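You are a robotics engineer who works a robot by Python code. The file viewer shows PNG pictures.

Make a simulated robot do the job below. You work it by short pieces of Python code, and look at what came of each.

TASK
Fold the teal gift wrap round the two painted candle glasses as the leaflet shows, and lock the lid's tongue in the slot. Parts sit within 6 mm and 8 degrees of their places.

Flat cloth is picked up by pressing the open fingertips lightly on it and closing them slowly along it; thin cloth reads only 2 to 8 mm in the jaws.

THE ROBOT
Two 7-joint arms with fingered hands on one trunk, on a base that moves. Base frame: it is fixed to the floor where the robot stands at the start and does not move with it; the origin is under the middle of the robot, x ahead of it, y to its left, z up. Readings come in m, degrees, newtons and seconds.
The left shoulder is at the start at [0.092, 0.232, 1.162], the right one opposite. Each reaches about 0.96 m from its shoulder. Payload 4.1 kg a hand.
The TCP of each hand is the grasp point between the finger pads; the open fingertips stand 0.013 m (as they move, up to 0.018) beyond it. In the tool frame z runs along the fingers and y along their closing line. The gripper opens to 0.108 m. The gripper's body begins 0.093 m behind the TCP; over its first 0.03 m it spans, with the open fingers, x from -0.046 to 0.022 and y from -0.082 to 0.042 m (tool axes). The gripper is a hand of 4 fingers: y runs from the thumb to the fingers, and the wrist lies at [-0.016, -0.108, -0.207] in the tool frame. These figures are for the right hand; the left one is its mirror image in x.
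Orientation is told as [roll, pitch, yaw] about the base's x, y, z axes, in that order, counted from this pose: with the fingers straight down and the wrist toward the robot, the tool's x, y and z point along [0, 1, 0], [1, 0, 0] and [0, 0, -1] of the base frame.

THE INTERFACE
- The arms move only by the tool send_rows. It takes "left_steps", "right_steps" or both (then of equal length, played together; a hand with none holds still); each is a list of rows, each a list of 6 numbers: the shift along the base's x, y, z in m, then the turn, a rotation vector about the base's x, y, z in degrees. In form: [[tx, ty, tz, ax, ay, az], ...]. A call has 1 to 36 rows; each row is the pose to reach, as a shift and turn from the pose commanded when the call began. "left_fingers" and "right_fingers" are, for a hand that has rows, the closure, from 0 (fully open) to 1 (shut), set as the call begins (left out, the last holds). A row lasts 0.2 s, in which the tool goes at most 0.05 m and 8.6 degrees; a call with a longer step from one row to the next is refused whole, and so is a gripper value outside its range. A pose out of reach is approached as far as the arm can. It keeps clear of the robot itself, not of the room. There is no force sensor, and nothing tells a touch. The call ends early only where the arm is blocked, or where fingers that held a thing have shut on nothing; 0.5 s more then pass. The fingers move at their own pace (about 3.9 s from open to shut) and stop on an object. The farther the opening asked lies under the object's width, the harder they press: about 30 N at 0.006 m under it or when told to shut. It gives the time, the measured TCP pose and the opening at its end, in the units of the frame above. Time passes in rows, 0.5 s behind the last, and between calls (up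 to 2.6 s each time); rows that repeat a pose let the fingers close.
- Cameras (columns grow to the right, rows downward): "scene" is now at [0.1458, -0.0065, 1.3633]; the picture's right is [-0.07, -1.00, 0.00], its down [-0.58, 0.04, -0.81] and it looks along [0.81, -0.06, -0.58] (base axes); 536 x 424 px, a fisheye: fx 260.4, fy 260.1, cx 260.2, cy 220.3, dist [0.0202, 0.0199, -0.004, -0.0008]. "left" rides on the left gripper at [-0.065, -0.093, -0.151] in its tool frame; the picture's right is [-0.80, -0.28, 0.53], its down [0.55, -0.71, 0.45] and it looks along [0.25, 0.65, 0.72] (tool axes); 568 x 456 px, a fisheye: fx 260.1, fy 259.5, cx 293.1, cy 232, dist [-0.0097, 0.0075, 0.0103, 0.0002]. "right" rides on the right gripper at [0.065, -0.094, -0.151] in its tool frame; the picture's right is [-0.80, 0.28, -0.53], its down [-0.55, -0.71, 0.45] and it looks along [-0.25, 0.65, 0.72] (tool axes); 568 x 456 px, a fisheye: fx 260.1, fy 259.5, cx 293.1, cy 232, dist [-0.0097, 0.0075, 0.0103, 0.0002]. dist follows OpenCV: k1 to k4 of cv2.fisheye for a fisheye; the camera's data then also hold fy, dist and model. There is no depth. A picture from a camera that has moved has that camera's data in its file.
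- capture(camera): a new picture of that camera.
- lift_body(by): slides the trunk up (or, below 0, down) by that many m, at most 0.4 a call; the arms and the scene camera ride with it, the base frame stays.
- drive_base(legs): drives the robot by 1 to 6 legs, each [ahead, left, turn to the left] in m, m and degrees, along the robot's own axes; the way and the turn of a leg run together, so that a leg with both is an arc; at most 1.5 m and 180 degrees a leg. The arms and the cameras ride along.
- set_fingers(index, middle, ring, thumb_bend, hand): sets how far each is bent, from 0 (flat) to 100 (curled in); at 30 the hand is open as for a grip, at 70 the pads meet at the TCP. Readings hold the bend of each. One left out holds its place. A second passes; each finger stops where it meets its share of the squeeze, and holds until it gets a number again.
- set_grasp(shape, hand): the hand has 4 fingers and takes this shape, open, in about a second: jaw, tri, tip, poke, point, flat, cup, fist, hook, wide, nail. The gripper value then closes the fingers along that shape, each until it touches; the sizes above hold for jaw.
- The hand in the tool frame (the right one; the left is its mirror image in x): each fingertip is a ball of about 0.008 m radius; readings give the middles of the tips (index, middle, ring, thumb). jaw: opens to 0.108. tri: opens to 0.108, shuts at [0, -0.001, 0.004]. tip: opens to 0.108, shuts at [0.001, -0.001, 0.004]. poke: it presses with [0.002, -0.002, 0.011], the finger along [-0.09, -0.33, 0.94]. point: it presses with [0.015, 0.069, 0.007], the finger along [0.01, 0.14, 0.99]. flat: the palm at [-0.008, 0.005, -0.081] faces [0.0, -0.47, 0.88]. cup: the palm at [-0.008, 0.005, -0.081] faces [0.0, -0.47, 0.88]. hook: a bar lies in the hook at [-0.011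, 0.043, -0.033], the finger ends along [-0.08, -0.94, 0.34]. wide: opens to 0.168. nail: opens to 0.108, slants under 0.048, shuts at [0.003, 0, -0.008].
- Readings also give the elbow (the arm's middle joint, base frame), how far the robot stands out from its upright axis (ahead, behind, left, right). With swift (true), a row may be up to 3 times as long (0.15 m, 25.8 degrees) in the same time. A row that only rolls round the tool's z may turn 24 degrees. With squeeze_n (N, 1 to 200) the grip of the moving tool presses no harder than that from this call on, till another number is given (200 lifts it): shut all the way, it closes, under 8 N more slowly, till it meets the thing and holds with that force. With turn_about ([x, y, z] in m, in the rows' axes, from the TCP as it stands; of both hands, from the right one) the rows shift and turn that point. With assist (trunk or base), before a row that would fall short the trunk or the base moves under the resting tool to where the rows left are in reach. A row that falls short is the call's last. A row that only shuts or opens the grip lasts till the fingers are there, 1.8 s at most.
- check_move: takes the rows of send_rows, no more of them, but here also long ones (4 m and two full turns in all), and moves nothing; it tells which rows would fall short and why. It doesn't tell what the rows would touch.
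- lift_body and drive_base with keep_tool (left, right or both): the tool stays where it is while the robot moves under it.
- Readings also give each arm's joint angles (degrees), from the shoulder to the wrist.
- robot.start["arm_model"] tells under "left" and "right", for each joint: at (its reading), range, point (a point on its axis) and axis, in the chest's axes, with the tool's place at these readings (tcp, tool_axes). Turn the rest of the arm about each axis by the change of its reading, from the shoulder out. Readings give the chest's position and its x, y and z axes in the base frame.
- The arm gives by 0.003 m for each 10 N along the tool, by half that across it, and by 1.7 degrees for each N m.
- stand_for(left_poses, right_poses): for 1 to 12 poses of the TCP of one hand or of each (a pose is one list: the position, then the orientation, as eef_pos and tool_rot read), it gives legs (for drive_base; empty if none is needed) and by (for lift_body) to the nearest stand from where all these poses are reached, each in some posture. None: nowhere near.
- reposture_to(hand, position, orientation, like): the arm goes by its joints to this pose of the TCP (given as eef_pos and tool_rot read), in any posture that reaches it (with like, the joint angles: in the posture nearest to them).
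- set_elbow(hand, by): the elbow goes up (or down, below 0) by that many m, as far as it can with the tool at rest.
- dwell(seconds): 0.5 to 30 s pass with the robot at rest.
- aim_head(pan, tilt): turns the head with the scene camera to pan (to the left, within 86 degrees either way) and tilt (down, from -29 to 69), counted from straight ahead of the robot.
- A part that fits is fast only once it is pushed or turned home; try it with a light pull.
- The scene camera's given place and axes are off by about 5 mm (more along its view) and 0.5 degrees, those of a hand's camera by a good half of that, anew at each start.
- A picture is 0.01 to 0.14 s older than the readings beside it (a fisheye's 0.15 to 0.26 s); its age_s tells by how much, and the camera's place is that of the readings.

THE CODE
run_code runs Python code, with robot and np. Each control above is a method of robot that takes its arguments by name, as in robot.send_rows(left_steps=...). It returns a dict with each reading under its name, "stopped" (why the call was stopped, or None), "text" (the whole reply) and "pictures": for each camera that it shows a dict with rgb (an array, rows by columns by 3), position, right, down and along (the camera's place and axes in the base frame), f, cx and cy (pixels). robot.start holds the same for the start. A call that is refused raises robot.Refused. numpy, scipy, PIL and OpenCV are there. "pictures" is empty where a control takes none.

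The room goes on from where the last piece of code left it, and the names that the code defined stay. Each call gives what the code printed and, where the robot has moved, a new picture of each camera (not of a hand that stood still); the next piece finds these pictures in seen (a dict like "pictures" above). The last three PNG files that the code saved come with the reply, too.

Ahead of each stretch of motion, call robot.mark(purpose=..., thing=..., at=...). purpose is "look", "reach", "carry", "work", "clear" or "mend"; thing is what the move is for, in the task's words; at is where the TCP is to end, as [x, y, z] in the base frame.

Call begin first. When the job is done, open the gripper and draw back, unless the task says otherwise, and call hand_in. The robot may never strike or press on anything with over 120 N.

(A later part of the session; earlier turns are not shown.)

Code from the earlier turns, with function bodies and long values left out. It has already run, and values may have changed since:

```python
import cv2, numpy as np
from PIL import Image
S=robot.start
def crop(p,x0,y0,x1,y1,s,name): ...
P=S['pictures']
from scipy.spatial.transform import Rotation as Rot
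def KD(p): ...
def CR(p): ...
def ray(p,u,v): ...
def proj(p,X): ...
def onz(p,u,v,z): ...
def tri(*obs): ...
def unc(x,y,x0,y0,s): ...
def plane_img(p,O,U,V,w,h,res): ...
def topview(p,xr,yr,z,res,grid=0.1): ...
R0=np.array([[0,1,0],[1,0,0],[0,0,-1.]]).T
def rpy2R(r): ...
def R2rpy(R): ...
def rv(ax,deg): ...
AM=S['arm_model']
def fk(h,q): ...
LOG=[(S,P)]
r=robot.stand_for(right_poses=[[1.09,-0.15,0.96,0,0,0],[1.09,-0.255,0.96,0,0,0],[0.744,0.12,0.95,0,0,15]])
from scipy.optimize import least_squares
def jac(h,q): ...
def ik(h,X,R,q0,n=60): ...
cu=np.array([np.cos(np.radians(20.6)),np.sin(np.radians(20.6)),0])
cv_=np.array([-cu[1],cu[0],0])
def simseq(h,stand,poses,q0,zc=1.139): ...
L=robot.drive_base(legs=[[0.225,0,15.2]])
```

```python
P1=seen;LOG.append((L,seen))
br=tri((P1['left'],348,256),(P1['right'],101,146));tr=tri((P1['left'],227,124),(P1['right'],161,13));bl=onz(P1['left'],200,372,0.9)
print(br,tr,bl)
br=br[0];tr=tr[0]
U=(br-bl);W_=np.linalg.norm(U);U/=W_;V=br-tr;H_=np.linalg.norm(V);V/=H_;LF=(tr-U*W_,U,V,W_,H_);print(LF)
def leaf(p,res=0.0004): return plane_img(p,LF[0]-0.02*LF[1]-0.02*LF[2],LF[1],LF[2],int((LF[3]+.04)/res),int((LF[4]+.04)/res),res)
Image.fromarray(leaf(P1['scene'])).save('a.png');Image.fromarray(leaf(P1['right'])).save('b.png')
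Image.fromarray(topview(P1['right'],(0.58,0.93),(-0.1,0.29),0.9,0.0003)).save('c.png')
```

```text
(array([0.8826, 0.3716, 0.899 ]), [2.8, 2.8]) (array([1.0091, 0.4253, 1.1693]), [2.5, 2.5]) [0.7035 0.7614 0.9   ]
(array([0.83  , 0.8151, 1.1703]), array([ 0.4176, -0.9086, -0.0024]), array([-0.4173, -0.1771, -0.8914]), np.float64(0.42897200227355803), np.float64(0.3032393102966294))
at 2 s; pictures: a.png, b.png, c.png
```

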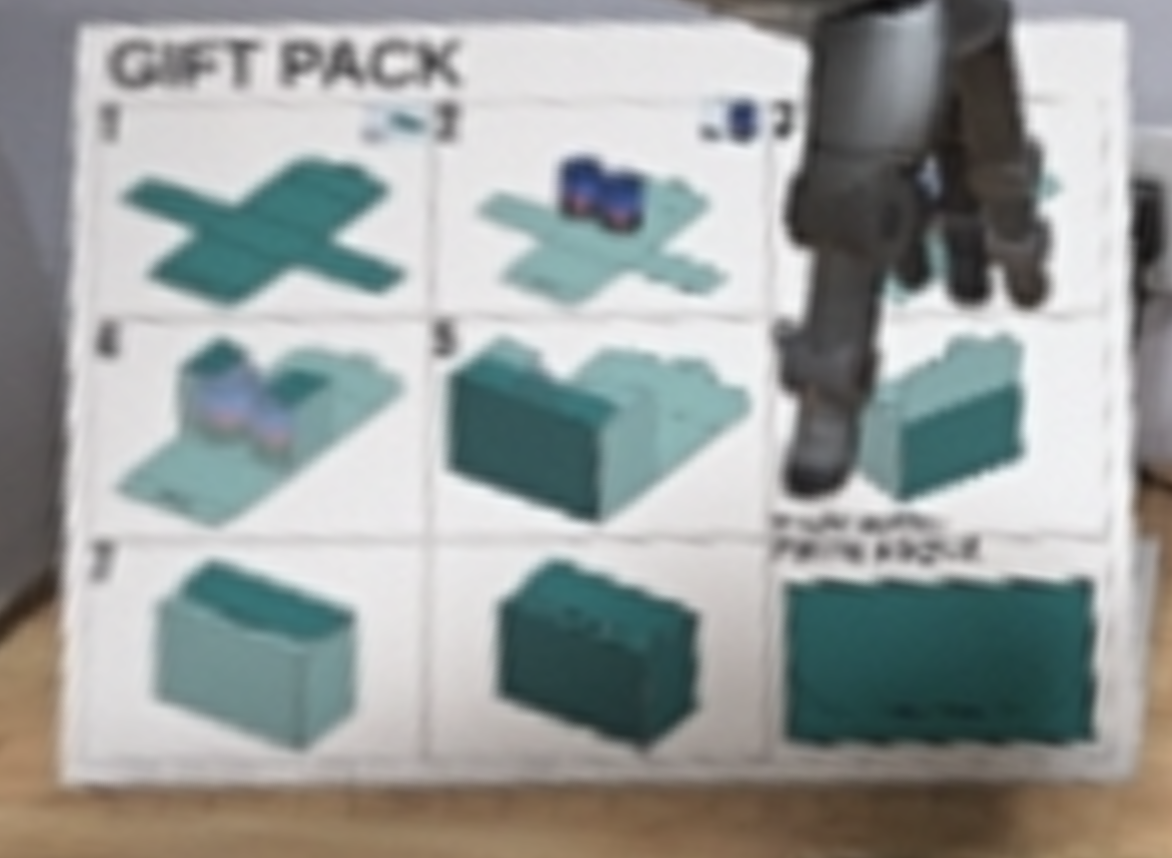

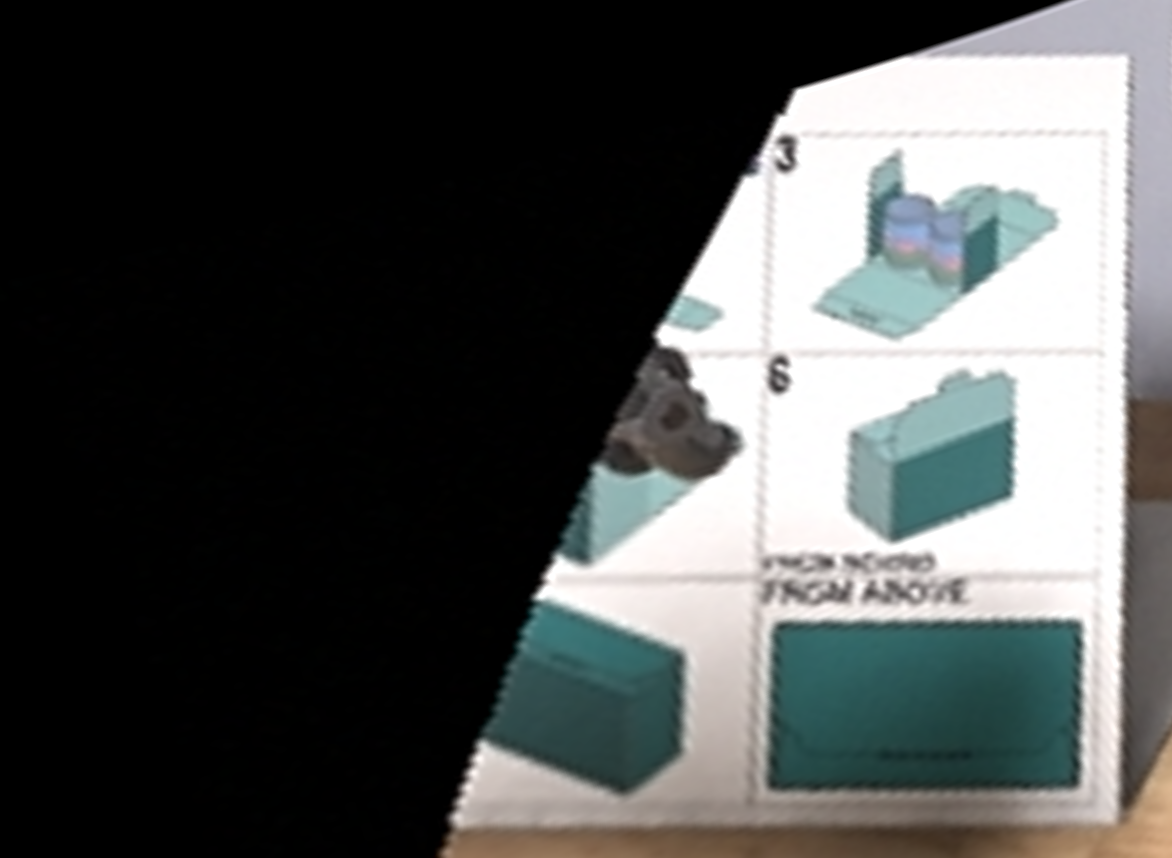

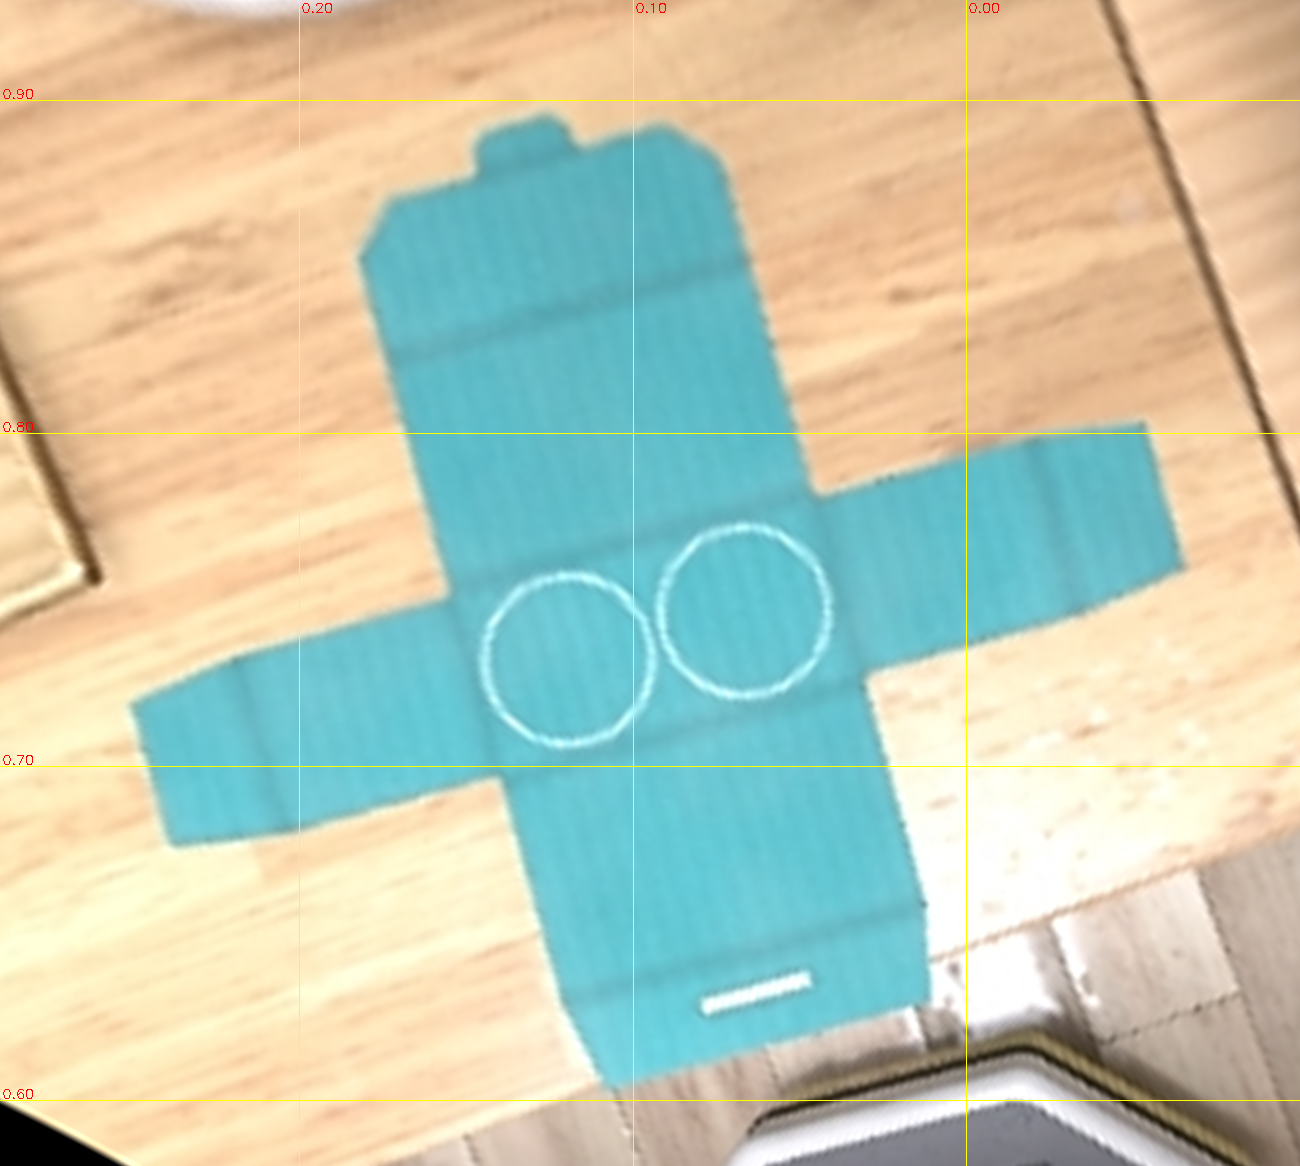

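```python
def sheet(ims,name,cols=None):
    ims=[np.asarray(i) for i in ims];cols=cols or len(ims);h=max(i.shape[0] for i in ims);w=max(i.shape[1] for i in ims)
    rows=(len(ims)+cols-1)//cols;o=np.zeros((h*rows,w*cols,3),np.uint8)
    for k,i in enumerate(ims): o[k//cols*h:k//cols*h+i.shape[0],k%cols*w:k%cols*w+i.shape[1]]=i
    Image.fromarray(o).save(name)
class View:
    # upright pinhole view of picture p, aimed at X, 'size' m wide at X
    def __init__(s,p,X,size,n=600,up=(0,0,1),gain=1):
        s.p=p;s.o=np.array(p['position'],float);X=np.array(X,float);d=X-s.o;s.D=np.linalg.norm(d);s.d=d/s.D
        s.r=np.cross(s.d,up);s.r/=np.linalg.norm(s.r);s.dn=np.cross(s.d,s.r);s.res=size/n;s.n=n;s.O=X-size/2*(s.r+s.dn)
        s.im=np.ascontiguousarray(plane_img(p,s.O,s.r,s.dn,n,n,s.res))
        if gain!=1: s.im=(255*(s.im/255.)**(1/gain)).astype(np.uint8)
    def px(s,X):
        c=np.asarray(X,float)-s.o;k=s.D/(c@s.d)/s.res
        return np.stack([(c@s.r)*k+s.n/2,(c@s.dn)*k+s.n/2],-1)
    def obs(s,x,y): return (s.p,*proj(s.p,s.O+x*s.res*s.r+y*s.res*s.dn))
    def line(s,pts,col=(255,255,0),closed=False):
        cv2.polylines(s.im,[np.round(s.px(pts)*16).astype(np.int32)],closed,col,1,cv2.LINE_AA,4);return s
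    def dot(s,X,col=(255,0,0),r=None):
        rr=3 if r is None else r*s.D/((np.array(X)-s.o)@s.d)/s.res
        cv2.circle(s.im,tuple(np.round(s.px(X)*16).astype(int).tolist()),int(rr*16),col,1,cv2.LINE_AA,4);return s
def circ(c,r,n=40): a=np.linspace(0,2*np.pi,n);return np.array(c)+r*np.stack([np.cos(a),np.sin(a),0*a],-1)
vs=[View(p,[1.085,-0.2,0.94],0.24,500) for p in (P['right'],P['left'],P['scene'],P1['right'],P1['left'],P1['scene'])]
sheet([v.im for v in vs],'a.png',3)
sheet([topview(P1[k],(0.58,0.93),(-0.1,0.29),0.9,0.0006) for k in ('left','scene')]+[topview(P[k],(0.58,0.93),(-0.1,0.29),0.9,0.0006) for k in ('left','right')],'b.png',2)
```

```text
at 2 s; pictures: a.png, b.png
```

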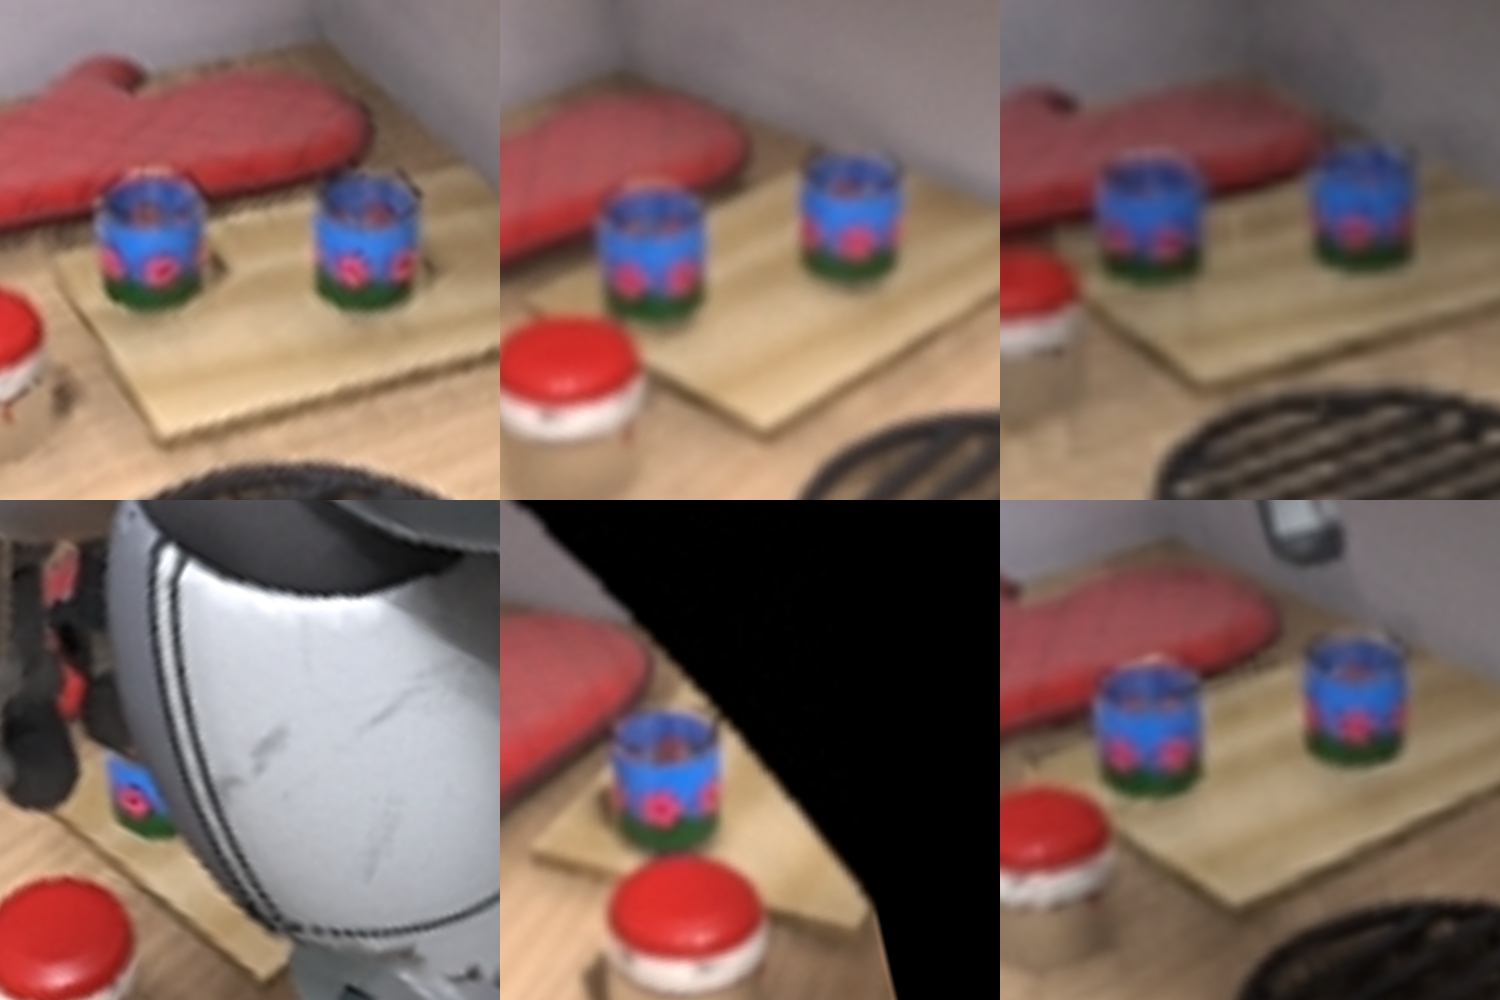

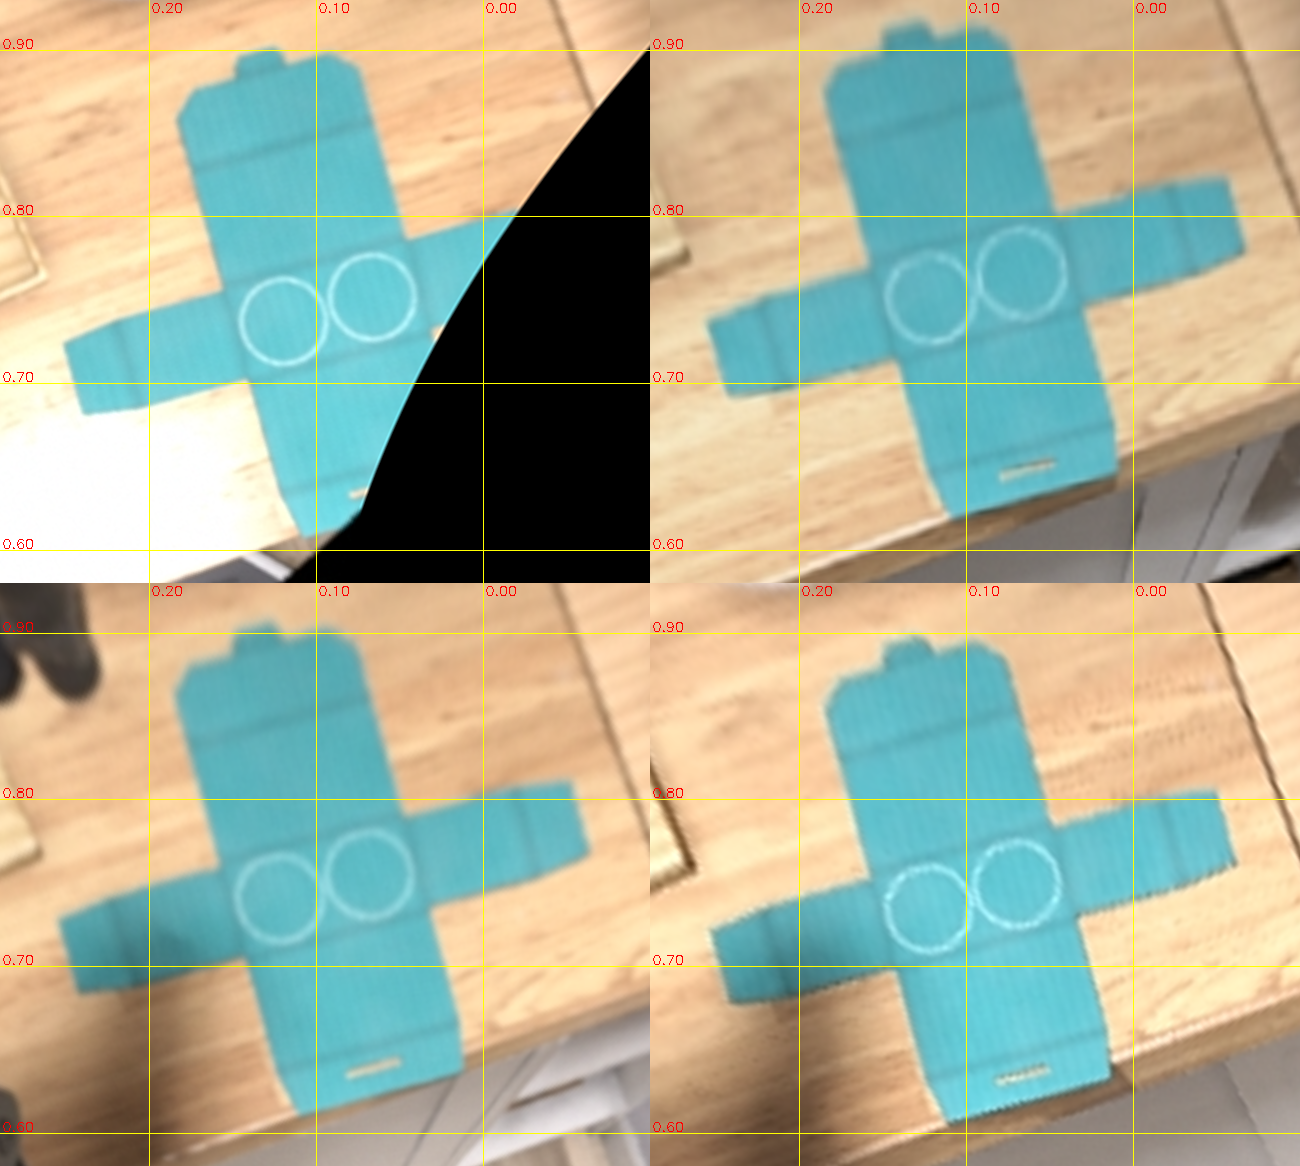

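```python
refpx=[(449,596),(815,494),(866,676),(501,778),(131,704),(170,848),(1145,421),(1185,569),(568,660),(745,610),(756,993),(520,140),(375,230),(690,140)]
WP=np.array([[0.93-y*0.0003,0.29-x*0.0003,0.9] for x,y in refpx])
def patch(p,X,half,res=0.0005,ch=0):
    n=int(2*half/res)+1;im=plane_img(p,np.array(X)+[half,half,0],[0,-1,0],[-1,0,0],n,n,res)
    return cv2.GaussianBlur(im[...,ch].astype(np.float32),(0,0),1.5),im
def match(pref,Xref,p,X,half=0.016,srch=0.03,res=0.0005):
    t,_=patch(pref,Xref,half);s,im=patch(p,X,half+srch);c=cv2.matchTemplate(s,t,cv2.TM_CCOEFF_NORMED)
    _,mx,_,(j,i)=cv2.minMaxLoc(c)
    if i in(0,c.shape[0]-1) or j in (0,c.shape[1]-1):return None,0
    di=0.5*(c[i-1,j]-c[i+1,j])/(c[i-1,j]-2*c[i,j]+c[i+1,j]);dj=0.5*(c[i,j-1]-c[i,j+1])/(c[i,j-1]-2*c[i,j]+c[i,j+1])
    m=(c.shape[0]-1)/2
    return np.array(X)+[-(i+di-m)*res,-(j+dj-m)*res,0],mx
OBS=[] # (cam,pic,point id,u,v,sigma px)
for PP,nm in ((P,'0'),(P1,'1')):
    for cam in ('left','right','scene'):
        off=np.array([{'0':.022,'1':.018}[nm] if cam=='scene' else 0.004,0,0]);sc=[]
        for k,X in enumerate(WP):
            Y,mx=match(P1['right'],X,PP[cam],X+off,0.028 if k in(8,9) else 0.02,0.015);sc.append(round(mx,2))
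            if mx>(0.7 if k in (8,9) else 0.9): OBS.append((cam,PP[cam],'w%d'%k,*proj(PP[cam],Y),0.3))
        print(nm,cam,sc)
def add(cam,v,pid,x,y,s=0.7): o=v.obs(x,y);OBS.append((cam,o[0],pid,o[1],o[2],s))
cams=['right','left','scene']*2
for i,xy in {0:(164,438),1:(266,429),2:(203,386),3:(268,478),4:(357,428),5:(236,408)}.items():add(cams[i],vs[i],'board',*xy)
for i,xy in {0:(150,205),1:(152,208),2:(152,180),4:(166,239),5:(148,187)}.items():add(cams[i],vs[i],'g1',*xy,1)
for i,xy in {0:(368,205),1:(353,176),2:(364,167),5:(355,160)}.items():add(cams[i],vs[i],'g2',*xy,1)
for cam,p,pid,u,v in [('left',P1,'lbr',348,256),('right',P1,'lbr',101,146),('scene',P1,'lbr',190,233),('scene',P,'lbr',138.5,205),('right',P,'lbr',98,80.5),
  ('left',P1,'ltr',227,124),('right',P1,'ltr',161,13),('scene',P1,'ltr',177.5,128.5),('left',P1,'lbl',200,372),('scene',P1,'lbl',58,252),('scene',P,'lbl',29.5,240.5),
  ('left',P,'cor',531,74),('scene',P,'cor',384,207),('scene',P1,'cor',486,280),('right',P1,'cor',364,431)]:OBS.append((cam,p[cam],pid,u,v,1.0))
CAL={c:np.zeros(6) for c in ('left','right','scene')}
def corr(p,c6):
    R=CR(p);q=dict(p);R2=R@Rot.from_rotvec(c6[3:]).as_matrix();q['position']=np.array(p['position'])+R@c6[:3];q['right'],q['down'],q['along']=R2.T;q['raw']=p;return q
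def cal(pics): return {k:corr(p,CAL[k]) for k,p in pics.items()}
def BA():
    global CAL,PTS,ZW
    ids=[i for i in sorted({o[2] for o in OBS}) if sum(o[2]==i for o in OBS)>1];pics={id(o[1]):(o[0],o[1]) for o in OBS};pk=list(pics);cn=['left','right','scene']
    X0=np.array([tri(*[(o[1],o[3],o[4]) for o in OBS if o[2]==i])[0] for i in ids])
    grp=[[o for o in OBS if id(o[1])==k and o[2] in ids] for k in pk]
    grp=[(np.array([ids.index(o[2]) for o in g]),np.array([o[3:5] for o in g]),np.array([o[5] for o in g])) for g in grp]
    wi=[j for j,i in enumerate(ids) if i[0]=='w']
    def f(x):
        c=x[:18].reshape(3,6);n=x[18:18+6*len(pk)].reshape(-1,6);X=x[18+6*len(pk):-1].reshape(-1,3);r=[]
        for j,k in enumerate(pk):
            cam,p=pics[k];q=corr(p,c[cn.index(cam)]+n[j]);ii,uv,sg=grp[j];r.append(((proj(q,X[ii])-uv)/sg[:,None]).ravel())
        r+= [(c[:2]/([.002]*3+[.004]*3)).ravel(),c[2]/[.004,.004,.007,.008,.008,.008],(n/([.0004]*3+[.0012]*3)).ravel(),(X[wi,2]-x[-1])/0.0006]
        return np.concatenate(r)
    s=least_squares(f,np.r_[np.zeros(18+6*len(pk)),X0.ravel(),0.9],loss='soft_l1',f_scale=2,x_scale=0.001)
    x=s.x;CAL={c:x[6*i:6*i+6] for i,c in enumerate(cn)};PTS=dict(zip(ids,x[18+6*len(pk):-1].reshape(-1,3)));ZW=x[-1]
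    sd=np.sqrt(np.diag(np.linalg.inv(s.jac.T@s.jac)))
    print('rms',np.sqrt(np.mean(s.fun**2)),'zw',ZW,sd[-1])
    for i,c in enumerate(cn):print(c,CAL[c][:3]*1000,np.degrees(CAL[c][3:]),sd[6*i:6*i+3]*1000)
BA()
for k,v in PTS.items():print(k,v)
```

```text
0 left [0.99, 0.99, 0.99, 0.98, 0.99, 0.95, 0.99, 0.99, 0.87, 0.9, 0.91, 0.99, 1.0, 0.99]
0 right [0.99, 0.99, 0.99, 0.98, 0.99, 0.94, 1.0, 1.0, 0.91, 0.94, 0.7, 0.99, 1.0, 1.0]
0 scene [0.97, 0.97, 0.98, 0.96, 0.98, 0.95, 0.97, 0.98, 0.71, 0.76, 0, 0.97, 0.98, 0.98]
1 left [1.0, 1.0, 0, 1.0, 1.0, 1.0, 0, 0, 0.95, 0.96, 0, 1.0, 1.0, 1.0]
1 right [1.0, 1.0, 1.0, 1.0, 1.0, 1.0, 1.0, 1.0, 1.0, 1.0, 1.0, 1.0, 1.0, 1.0]
1 scene [0.99, 0.99, 0.99, 0.99, 0.99, 0.99, 0.99, 0.99, 0.86, 0.87, 0.62, 0.99, 0.99, 0.99]
rms 0.3840181736651765 zw 0.9062128821050864 0.0019461623080726073
left [-0.4471  0.3997 -0.6376] [-0.0792  0.3402  0.0064] [1.4929 1.5181 1.4502]
right [ 1.3016 -1.4173  0.7912] [ 0.0437 -0.0869  0.2333] [1.7183 1.6599 1.5206]
scene [-2.2317  7.8267  1.5767] [-0.1633  0.1088  0.152 ] [2.0095 2.3848 1.7092]
board [ 0.9783 -0.1578  0.9137]
cor [ 0.8292 -0.4923  0.8974]
g1 [ 1.0885 -0.1536  0.9672]
g2 [ 1.0795 -0.2553  0.9685]
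lbl [0.7018 0.7485 0.9073]
lbr [0.8797 0.3664 0.9075]
ltr [1.0117 0.4255 1.169 ]
w0 [0.7528 0.1556 0.9064]
w1 [0.783  0.0469 0.9064]
w10 [0.6344 0.065  0.9059]
w11 [0.8884 0.1347 0.906 ]
w12 [0.8617 0.1775 0.9061]
w13 [0.8882 0.0839 0.9062]
w2 [0.7287 0.0317 0.9062]
w3 [0.6988 0.14   0.9059]
w4 [0.7209 0.2505 0.9064]
w5 [0.6781 0.239  0.9058]
w6 [ 0.8041 -0.0511  0.9064]
w7 [ 0.7599 -0.063   0.9062]
w8 [0.7335 0.1199 0.9066]
w9 [0.7482 0.0671 0.9067]
at 2 s; pictures: none, as the robot has not moved
```

```python
from scipy.interpolate import PchipInterpolator
CMD={}
def sync(r=None):
    r=r or L
    for h in('left','right'):CMD[h]=(np.array(r[h+'_eef_pos']),rpy2R(r[h+'_tool_rot']))
def asR(r): return rpy2R(r) if np.ndim(r)==1 else np.array(r)
def curve(h,wps,v=0.2,w=35,n=None,start=None):
    p0,Rs=start or CMD[h];ps=[p0];Rl=[Rs]
    for p,r in wps: ps.append(np.array(p,float));Rl.append(Rl[-1] if r is None else asR(r))
    ps=np.array(ps);rs=np.array([Rot.from_matrix(R@Rs.T).as_rotvec() for R in Rl])
    d=np.maximum(np.maximum(np.linalg.norm(np.diff(ps,axis=0),axis=1)/v,np.degrees(np.linalg.norm(np.diff(rs,axis=0),axis=1))/w),1e-3)
    t=np.r_[0,np.cumsum(d)];f=PchipInterpolator(t,np.c_[ps,rs]);Y=f(np.linspace(0,t[-1],400))
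    dd=np.maximum(np.maximum(np.linalg.norm(np.diff(Y[:,:3],axis=0),axis=1)/v,np.degrees(np.linalg.norm(np.diff(Y[:,3:],axis=0),axis=1))/w),1e-9);s=np.r_[0,np.cumsum(dd)]
    n=n or int(np.ceil(s[-1]/0.2+1.0));wt=np.ones(n)
    if n>=3: wt[0]=wt[-1]=0.5
    ss=np.cumsum(wt)/wt.sum()*s[-1];Z=np.array([np.interp(ss,s,Y[:,k]) for k in range(6)]).T
    return [(z[:3],Rot.from_rotvec(z[3:]).as_matrix()@Rs) for z in Z]
def torows(h,poses): p0,Rs=CMD[h];return [[float(a) for a in np.r_[p-p0,Rot.from_matrix(R@Rs.T).as_rotvec(degrees=True)]] for p,R in poses]
def pose(h,r=None): r=r or L;return np.array(r[h+'_eef_pos']),rpy2R(r[h+'_tool_rot'])
def tips(h,r=None): r=r or L;p,R=pose(h,r);return p+np.array(r[h+'_fingertips'])@R.T
def show(h):
    p,R=pose(h);el=np.array(L[h+'_elbow'])
    print(h,'t',L['time_s'],p,L[h+'_tool_rot'],'err mm',np.round((p-CMD[h][0])*1000,1),'w',L[h+'_width'],'bend',L[h+'_bend'],'q',L[h+'_joint angles'],'elbow v,z %.2f %.2f'%(el@cv_,el[2]),'stopped',L['stopped'])
def play(left=None,right=None,lf=None,rf=None,**kw):
    global L
    a=dict(kw)
    for h,ps,f in(('left',left,lf),('right',right,rf)):
        if ps is not None:
            a[h+'_steps']=torows(h,ps)
            if f is not None:a[h+'_fingers']=float(f)
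    L=robot.send_rows(**a)
    head=L['text'].split('time_s')[0].strip()
    if head:print('>>',head)
    for h,ps in(('left',left),('right',right)):
        if ps is not None:
            CMD[h]=ps[-1];show(h)
            if L['stopped'] or np.linalg.norm(pose(h)[0]-CMD[h][0])>0.008: CMD[h]=pose(h);print('!! resync',h)
    return L
def chk(left=None,right=None):
    a={h+'_steps':torows(h,ps) for h,ps in(('left',left),('right',right)) if ps is not None}
    t=robot.check_move(**a)['text'];ok=t.startswith('every row')
    if not ok:print(t)
    return ok
sync()
G1=np.array([1.0885,-0.1536,0.967]);G2=np.array([1.0795,-0.2553,0.968])
tgt=[G1[0]-0.005,G1[1],1.015]
ps=curve('right',[([1.0,-0.14,1.10],[0,0,3]),(tgt,[0,0,0])])
if chk(right=ps):
    robot.mark(purpose='reach',thing='first painted candle glass',at=[G1[0],G1[1],0.955])
    L=robot.set_grasp(shape='tri',hand='right');print(L['right_fingertips'])
    play(right=ps,rf=0.22);print(L['right_fingertips'])
```

```text
[[0.0104, 0.0608, 0.0038], [-0.0092, 0.0616, 0.0035], [-0.0273, -0.0082, -0.0566], [-0.0071, -0.0613, 0.0022]]
right t 6.6 [ 1.0788 -0.1522  1.0167] [-0.3, 0.0, 0.1] err mm [-4.7  1.4  1.7] w 0.084 bend [39.0, 39.0, 95.0, 39.0] q [70.2, 63.9, -46.1, 68.3, -116.9, 74.7, -147.9] elbow v,z -0.60 1.16 stopped None
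[[0.0084, 0.0502, 0.004], [-0.0101, 0.05, 0.0047], [-0.0274, -0.0083, -0.0592], [-0.0061, -0.0488, 0.0027]]
at 7 s; pictures: scene, right
```

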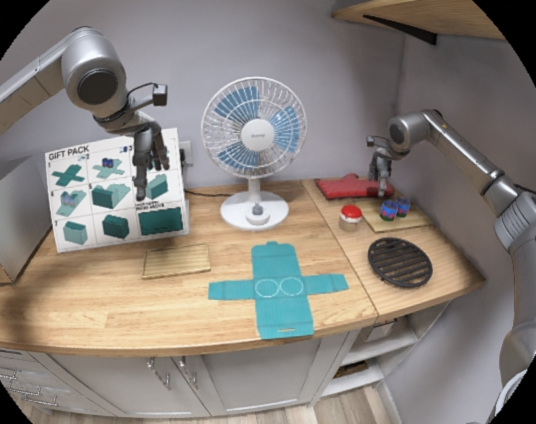

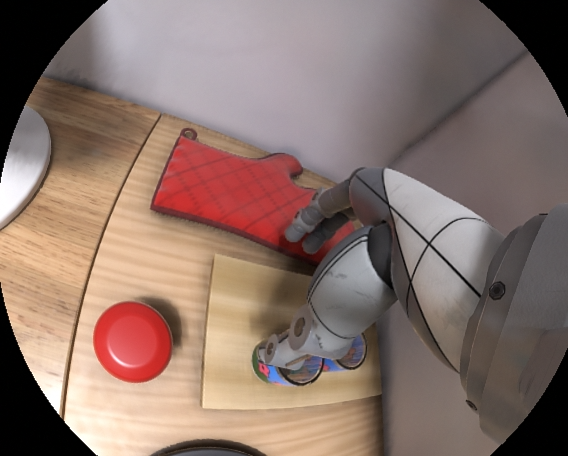

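```python
def snap(cams=('scene','left','right')):
    global L,C
    raw={}
    for c in cams:
        r=robot.capture(camera=c);raw[c]=r['pictures'][c]
        if 'left_eef_pos' in r:L=r
    LOG.append((L,raw));C=cal(raw);return raw
P2=snap();print(L['text'])
vs2=[View(C[k],[1.06,-0.2,0.93],0.24,700) for k in ('right','scene','left')]
sheet([v.im for v in vs2],'a.png',2)
print([np.round(p,3) for p,_ in ps])
```

```text
time_s: 6.6
left_eef_pos: [0.7418, 0.3377, 1.1544]
left_tool_rot: [0.1, 0.1, 15.1]
left_width: 0.1078
left_shape: jaw
left_bend: [30.0, 30.0, 30.0, 30.0]
left_fingertips: [[-0.009, 0.0609, 0.0043], [0.0104, 0.0607, 0.0037], [0.0283, 0.062, -0.0003], [0.0074, -0.0613, 0.0021]]
left_joint angles: [95.7, 67.7, -58.0, 107.0, -99.0, 90.5, -119.4]
left_elbow: [0.4459, 0.5905, 1.2847]
right_eef_pos: [1.0788, -0.1522, 1.0167]
right_tool_rot: [-0.3, 0.0, 0.1]
right_width: 0.084
right_shape: tri
right_bend: [39.0, 39.0, 95.0, 39.0]
right_fingertips: [[0.0084, 0.0502, 0.004], [-0.0101, 0.05, 0.0047], [-0.0274, -0.0083, -0.0592], [-0.0061, -0.0488, 0.0027]]
right_joint angles: [70.2, 63.9, -46.1, 68.3, -116.9, 74.7, -147.9]
right_elbow: [0.7105, -0.3691, 1.1596]
right joints allow a turn about the tool's z of: [100.0, -10.0]
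trunk travel left (down, up): [-0.645, 0.295]
robot x, y, heading: [0.2272, 0.0304, 15.4]
stands out: [0.85, 0.289, 0.557, 0.584]
chest position: [0.2357, 0.0311, 1.1382]
chest axes: [[0.9659, 0.2588, -0.0045], [-0.2588, 0.9659, 0.0005], [0.0045, 0.0007, 1.0]]
head pan, tilt: [-3.9, 35.5]
[array([ 0.802, -0.067,  1.195]), array([ 0.835, -0.082,  1.186]), array([ 0.867, -0.096,  1.174]), array([ 0.899, -0.109,  1.16 ]), array([ 0.93 , -0.12 ,  1.144]), array([ 0.961, -0.13 ,  1.125]), array([ 0.992, -0.138,  1.106]), array([ 1.021, -0.144,  1.083]), array([ 1.047, -0.149,  1.058]), array([ 1.072, -0.153,  1.029]), array([ 1.084, -0.154,  1.015])]
at 7 s; pictures: a.png
```

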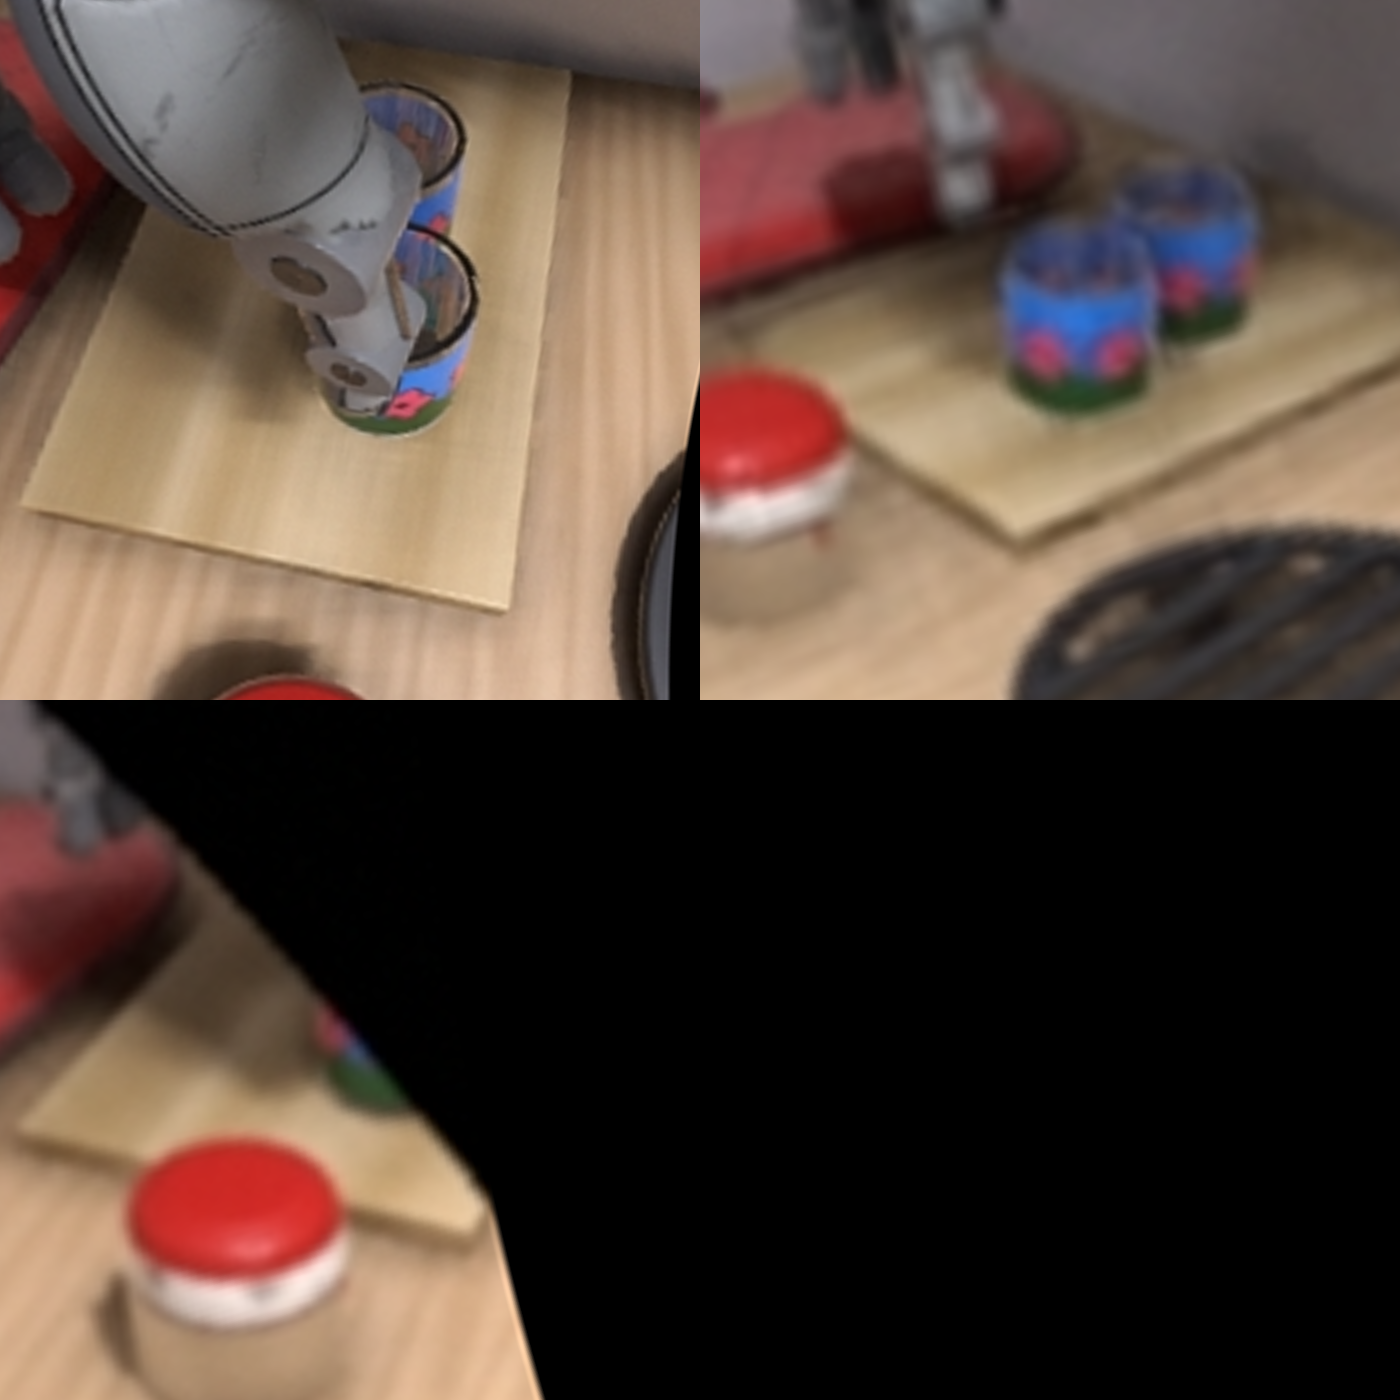

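```python
def add(cam,v,pid,x,y,s=0.7): o=v.obs(x,y);OBS.append((cam,o[0].get('raw',o[0]),pid,o[1],o[2],s))
add('right',vs2[0],'board',508,609,0.5);add('right',vs2[0],'board3',22,506,0.5);add('left',vs2[2],'board3',18,428);add('right',vs[0],'board3',48,256);add('left',vs[4],'board3',32,350)
add('scene',vs2[1],'board',320,538);add('left',vs2[2],'board',473,533)
add('right',vs2[0],'board2',571,70,0.7);OBS.append(('left',P['left'],'board2',*unc(1145,130,300,40,8),1));OBS.append(('right',P['right'],'board2',*unc(1174,430,40,80,4),1))
BA();print({k:v for k,v in PTS.items() if k[0] in 'bg'})
C=cal(P2)
def fitcirc(obs,x0,fix={}):
    # obs: list of (pic,u,v) on a level circle; x=[cx,cy,z,r]
    def f(x):
        x=x.copy()
        r=[(x[i]-v)/s for i,(v,s) in fix.items()]
        for o in obs:r.append((np.linalg.norm(onz(*o,x[2])[:2]-x[:2])-x[3])/0.0005)
        return np.array(r)
    s=least_squares(f,x0,x_scale=0.001);return s.x
def ob(v,cam,pts): return [(C[cam],*v.obs(*p)[1:]) for p in pts]
print('rim1',fitcirc(ob(vs2[0],'right',[(412,225),(450,238),(475,268),(481,297),(470,332),(443,356),(412,367),(301,305),(310,330)]),[1.04,-.2,.97,.025],{3:(.025,.0005)}))
print('rim2',fitcirc(ob(vs2[0],'right',[(360,87),(395,80),(435,91),(460,113),(468,140),(457,170),(425,195)]),[1.08,-.25,.97,.025],{3:(.025,.0005)}))
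print('bot1',fitcirc(ob(vs2[0],'right',[(330,408),(350,426),(385,435),(420,429),(445,410)]),[1.04,-.2,.91,.025],{2:(PTS['board'][2],.0005),3:(.0245,.001)}))
print(tri(ob(vs2[1],'scene',[(378,255)])[0],ob(vs2[0],'right',[(391,293)])[0]))
```

```text
rms 0.4005239629676791 zw 0.9069367245311899 0.001860792772669827
left [-0.8371  0.448  -0.4162] [-0.0918  0.2685 -0.0091] [1.4827 1.462  1.4266]
right [ 1.5129 -1.9746  1.2728] [ 0.0764 -0.1667  0.2277] [1.6399 1.652  1.4741]
scene [-2.4333  7.4926  2.1526] [-0.1443  0.0555  0.1409] [1.9683 2.374  1.6671]
{'board': array([ 0.9754, -0.1554,  0.9169]), 'board2': array([ 1.0579, -0.3799,  0.9186]), 'board3': array([ 1.1228, -0.0994,  0.9184]), 'g1': array([ 1.088 , -0.1523,  0.9679]), 'g2': array([ 1.0792, -0.2539,  0.9691])}
rim1 [ 1.0454 -0.1962  0.9832  0.0249]
rim2 [ 1.0756 -0.2466  0.9821  0.0249]
bot1 [ 1.0489 -0.2055  0.9169  0.0248]
(array([ 1.0484, -0.2034,  0.9716]), [0.7, 0.7])
at 7 s; pictures: none, as the robot has not moved
```

```python
G1=np.array([1.0485,-0.203,0.974])
ps=curve('right',[([G1[0]+0.002,G1[1]+0.002,1.0],[0,0,12]),([G1[0],G1[1],0.961],[0,0,12])],v=0.1)
if chk(right=ps):
    robot.mark(purpose='reach',thing='first painted candle glass',at=[G1[0],G1[1],0.961])
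    play(right=ps,rf=0.26)
P3=snap()
def cyl(v,c,z0,z1,r=0.025,col=(255,255,0)): v.line(circ([c[0],c[1],z0],r),col);v.line(circ([c[0],c[1],z1],r),col);return v
def hand(v,h):
    for t in tips(h):v.dot(t,(255,0,0),0.008)
    return v
vs3=[hand(cyl(cyl(View(C[k],[1.05,-0.2,0.95],0.18,700),G1,.916,.974),[1.079,-.254],.916,.974),'right') for k in ('right','scene')]
sheet([v.im for v in vs3],'a.png',2)
```

```text
right t 8.5 [ 1.046  -0.2028  0.9617] [-0.1, 0.0, 11.9] err mm [-2.5  0.2  0.7] w 0.0832 bend [40.0, 40.0, 95.0, 39.0] q [57.8, 71.6, -43.1, 74.7, -107.2, 64.1, -161.8] elbow v,z -0.64 1.13 stopped None
at 8 s; pictures: scene, right, a.png
```

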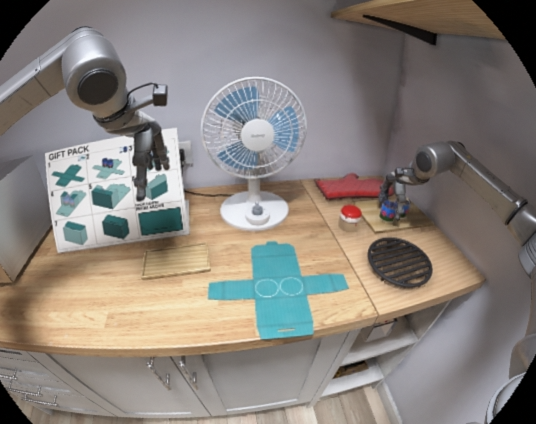

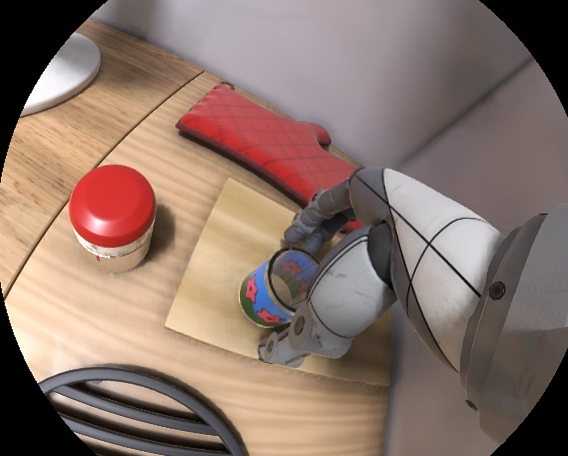

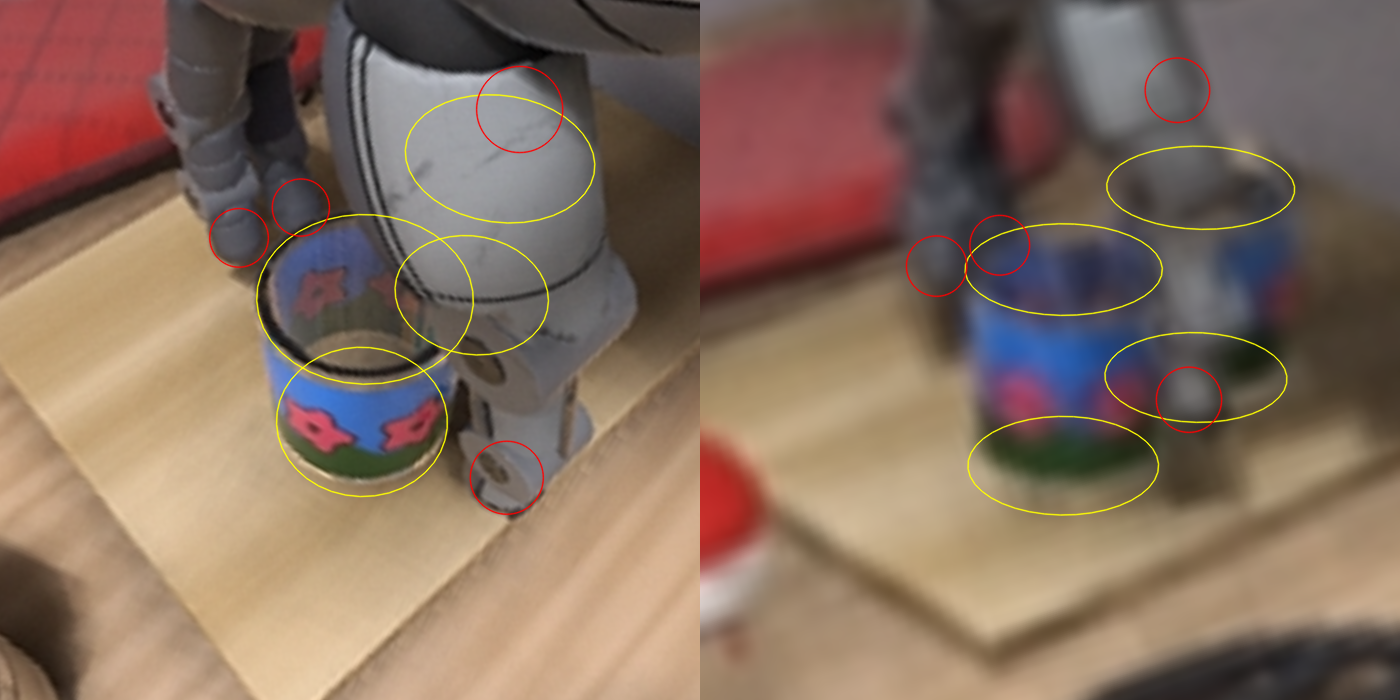

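```python
print(L['stands out'],L['right_elbow'])
p,R=CMD['right']
play(right=[(p+[0.002,0,0],R)]*2+[(p+[0.002,0,0],R)]*5,rf=1,squeeze_n=10)
print(L['right_fingertips'])
P4=snap()
vs3=[hand(cyl(View(C[k],[1.05,-0.2,0.95],0.18,700),G1,.919,.974,.024),'right') for k in ('right','scene')]
sheet([v.im for v in vs3],'a.png',2)
```

```text
[0.807, 0.289, 0.557, 0.627] [0.6672, -0.4278, 1.1322]
right t 10.4 [ 1.0491 -0.2039  0.9634] [-0.1, 0.0, 11.9] err mm [-1.4 -0.9  2.4] w 0.0442 bend [56.0, 56.0, 95.0, 52.0] q [58.0, 71.4, -43.1, 74.1, -107.2, 64.1, -162.2] elbow v,z -0.64 1.13 stopped None
[[0.0088, 0.0274, 0.0047], [-0.0085, 0.0265, 0.0044], [-0.0274, -0.0083, -0.0592], [-0.0028, -0.0339, 0.003]]
at 10 s; pictures: scene, right, a.png
```

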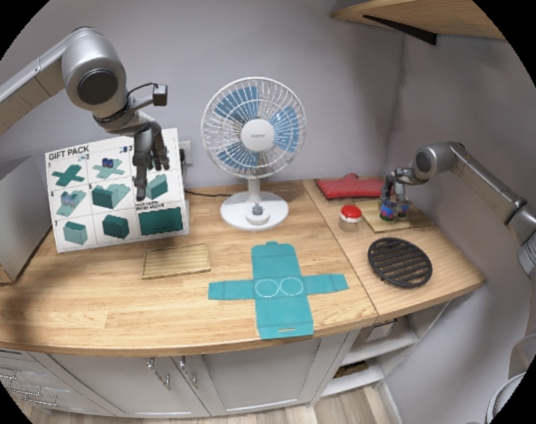

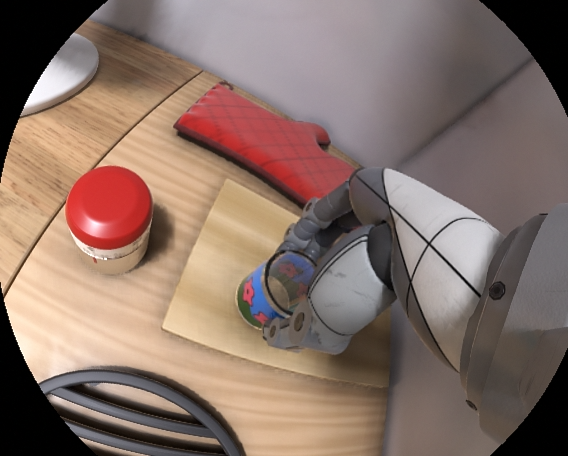

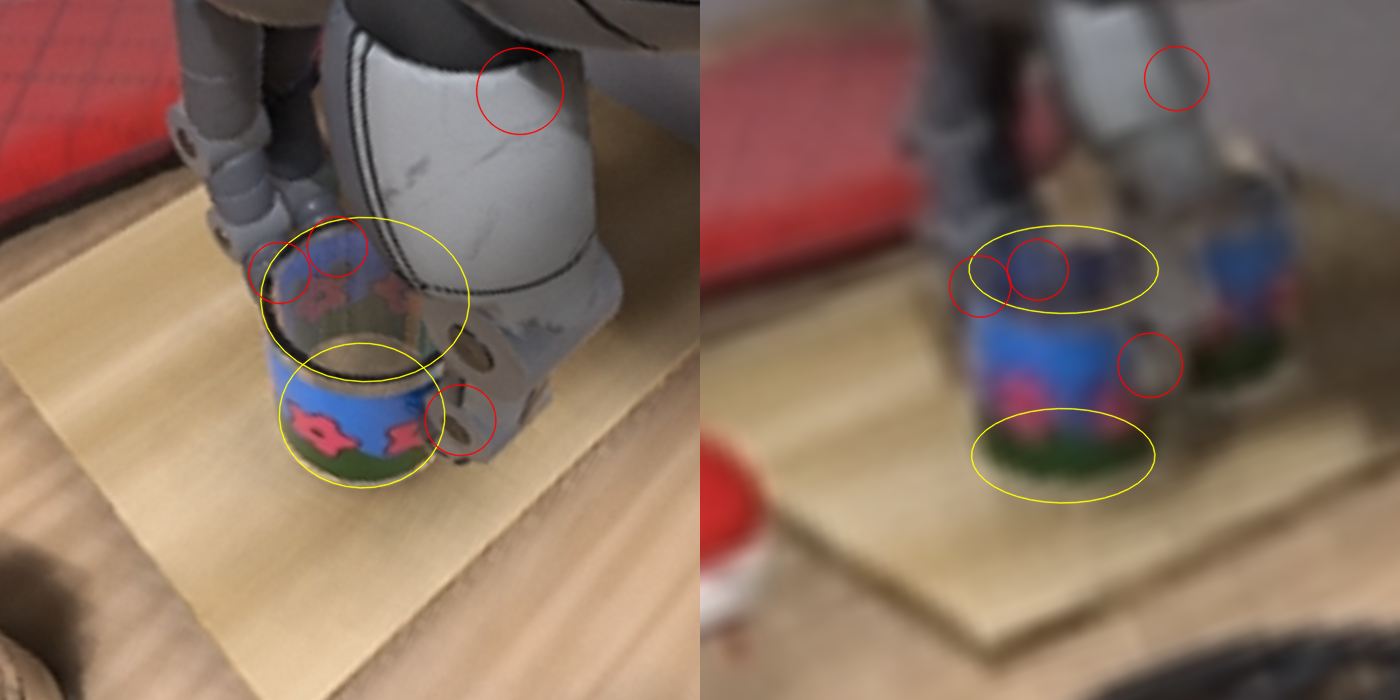

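```python
RL=PTS['w8'].copy();RR=PTS['w9'].copy();print(RL,RR)
ps=curve('right',[([1.045,-0.2,1.005],[0,0,10]),([0.93,-0.12,1.05],[0,0,8]),([0.76,0.095,1.02],[0,0,15]),([RL[0]+.003,RL[1]+.001,0.975],[0,0,15.4])],v=0.16)
if chk(right=ps):
    robot.mark(purpose='carry',thing='first painted candle glass',at=[RL[0]+.003,RL[1]+.001,0.951])
    play(right=ps)
print(L['right_fingertips'])
P5=snap()
vs5=[hand(View(C[k],[RL[0],RL[1]-0.01,0.94],0.2,700),'right').line(circ(RL,.0255)).line(circ(RR,.0255)) for k in ('right','scene','left')]
sheet([v.im for v in vs5],'a.png',2)
```

```text
[0.7336 0.1205 0.9073] [0.7484 0.0678 0.9074]
right t 15.2 [0.7376 0.1224 0.9777] [0.1, 0.0, 15.8] err mm [1.  0.9 2.7] w 0.0402 bend [56.0, 56.0, 100.0, 53.0] q [79.9, 44.0, -57.2, 121.7, -121.9, 100.8, -94.6] elbow v,z -0.48 1.16 stopped None
[[0.0092, 0.027, 0.0037], [-0.0095, 0.0259, 0.0046], [-0.0281, -0.0041, -0.0713], [-0.0034, -0.0324, 0.0036]]
at 15 s; pictures: scene, right, a.png
```

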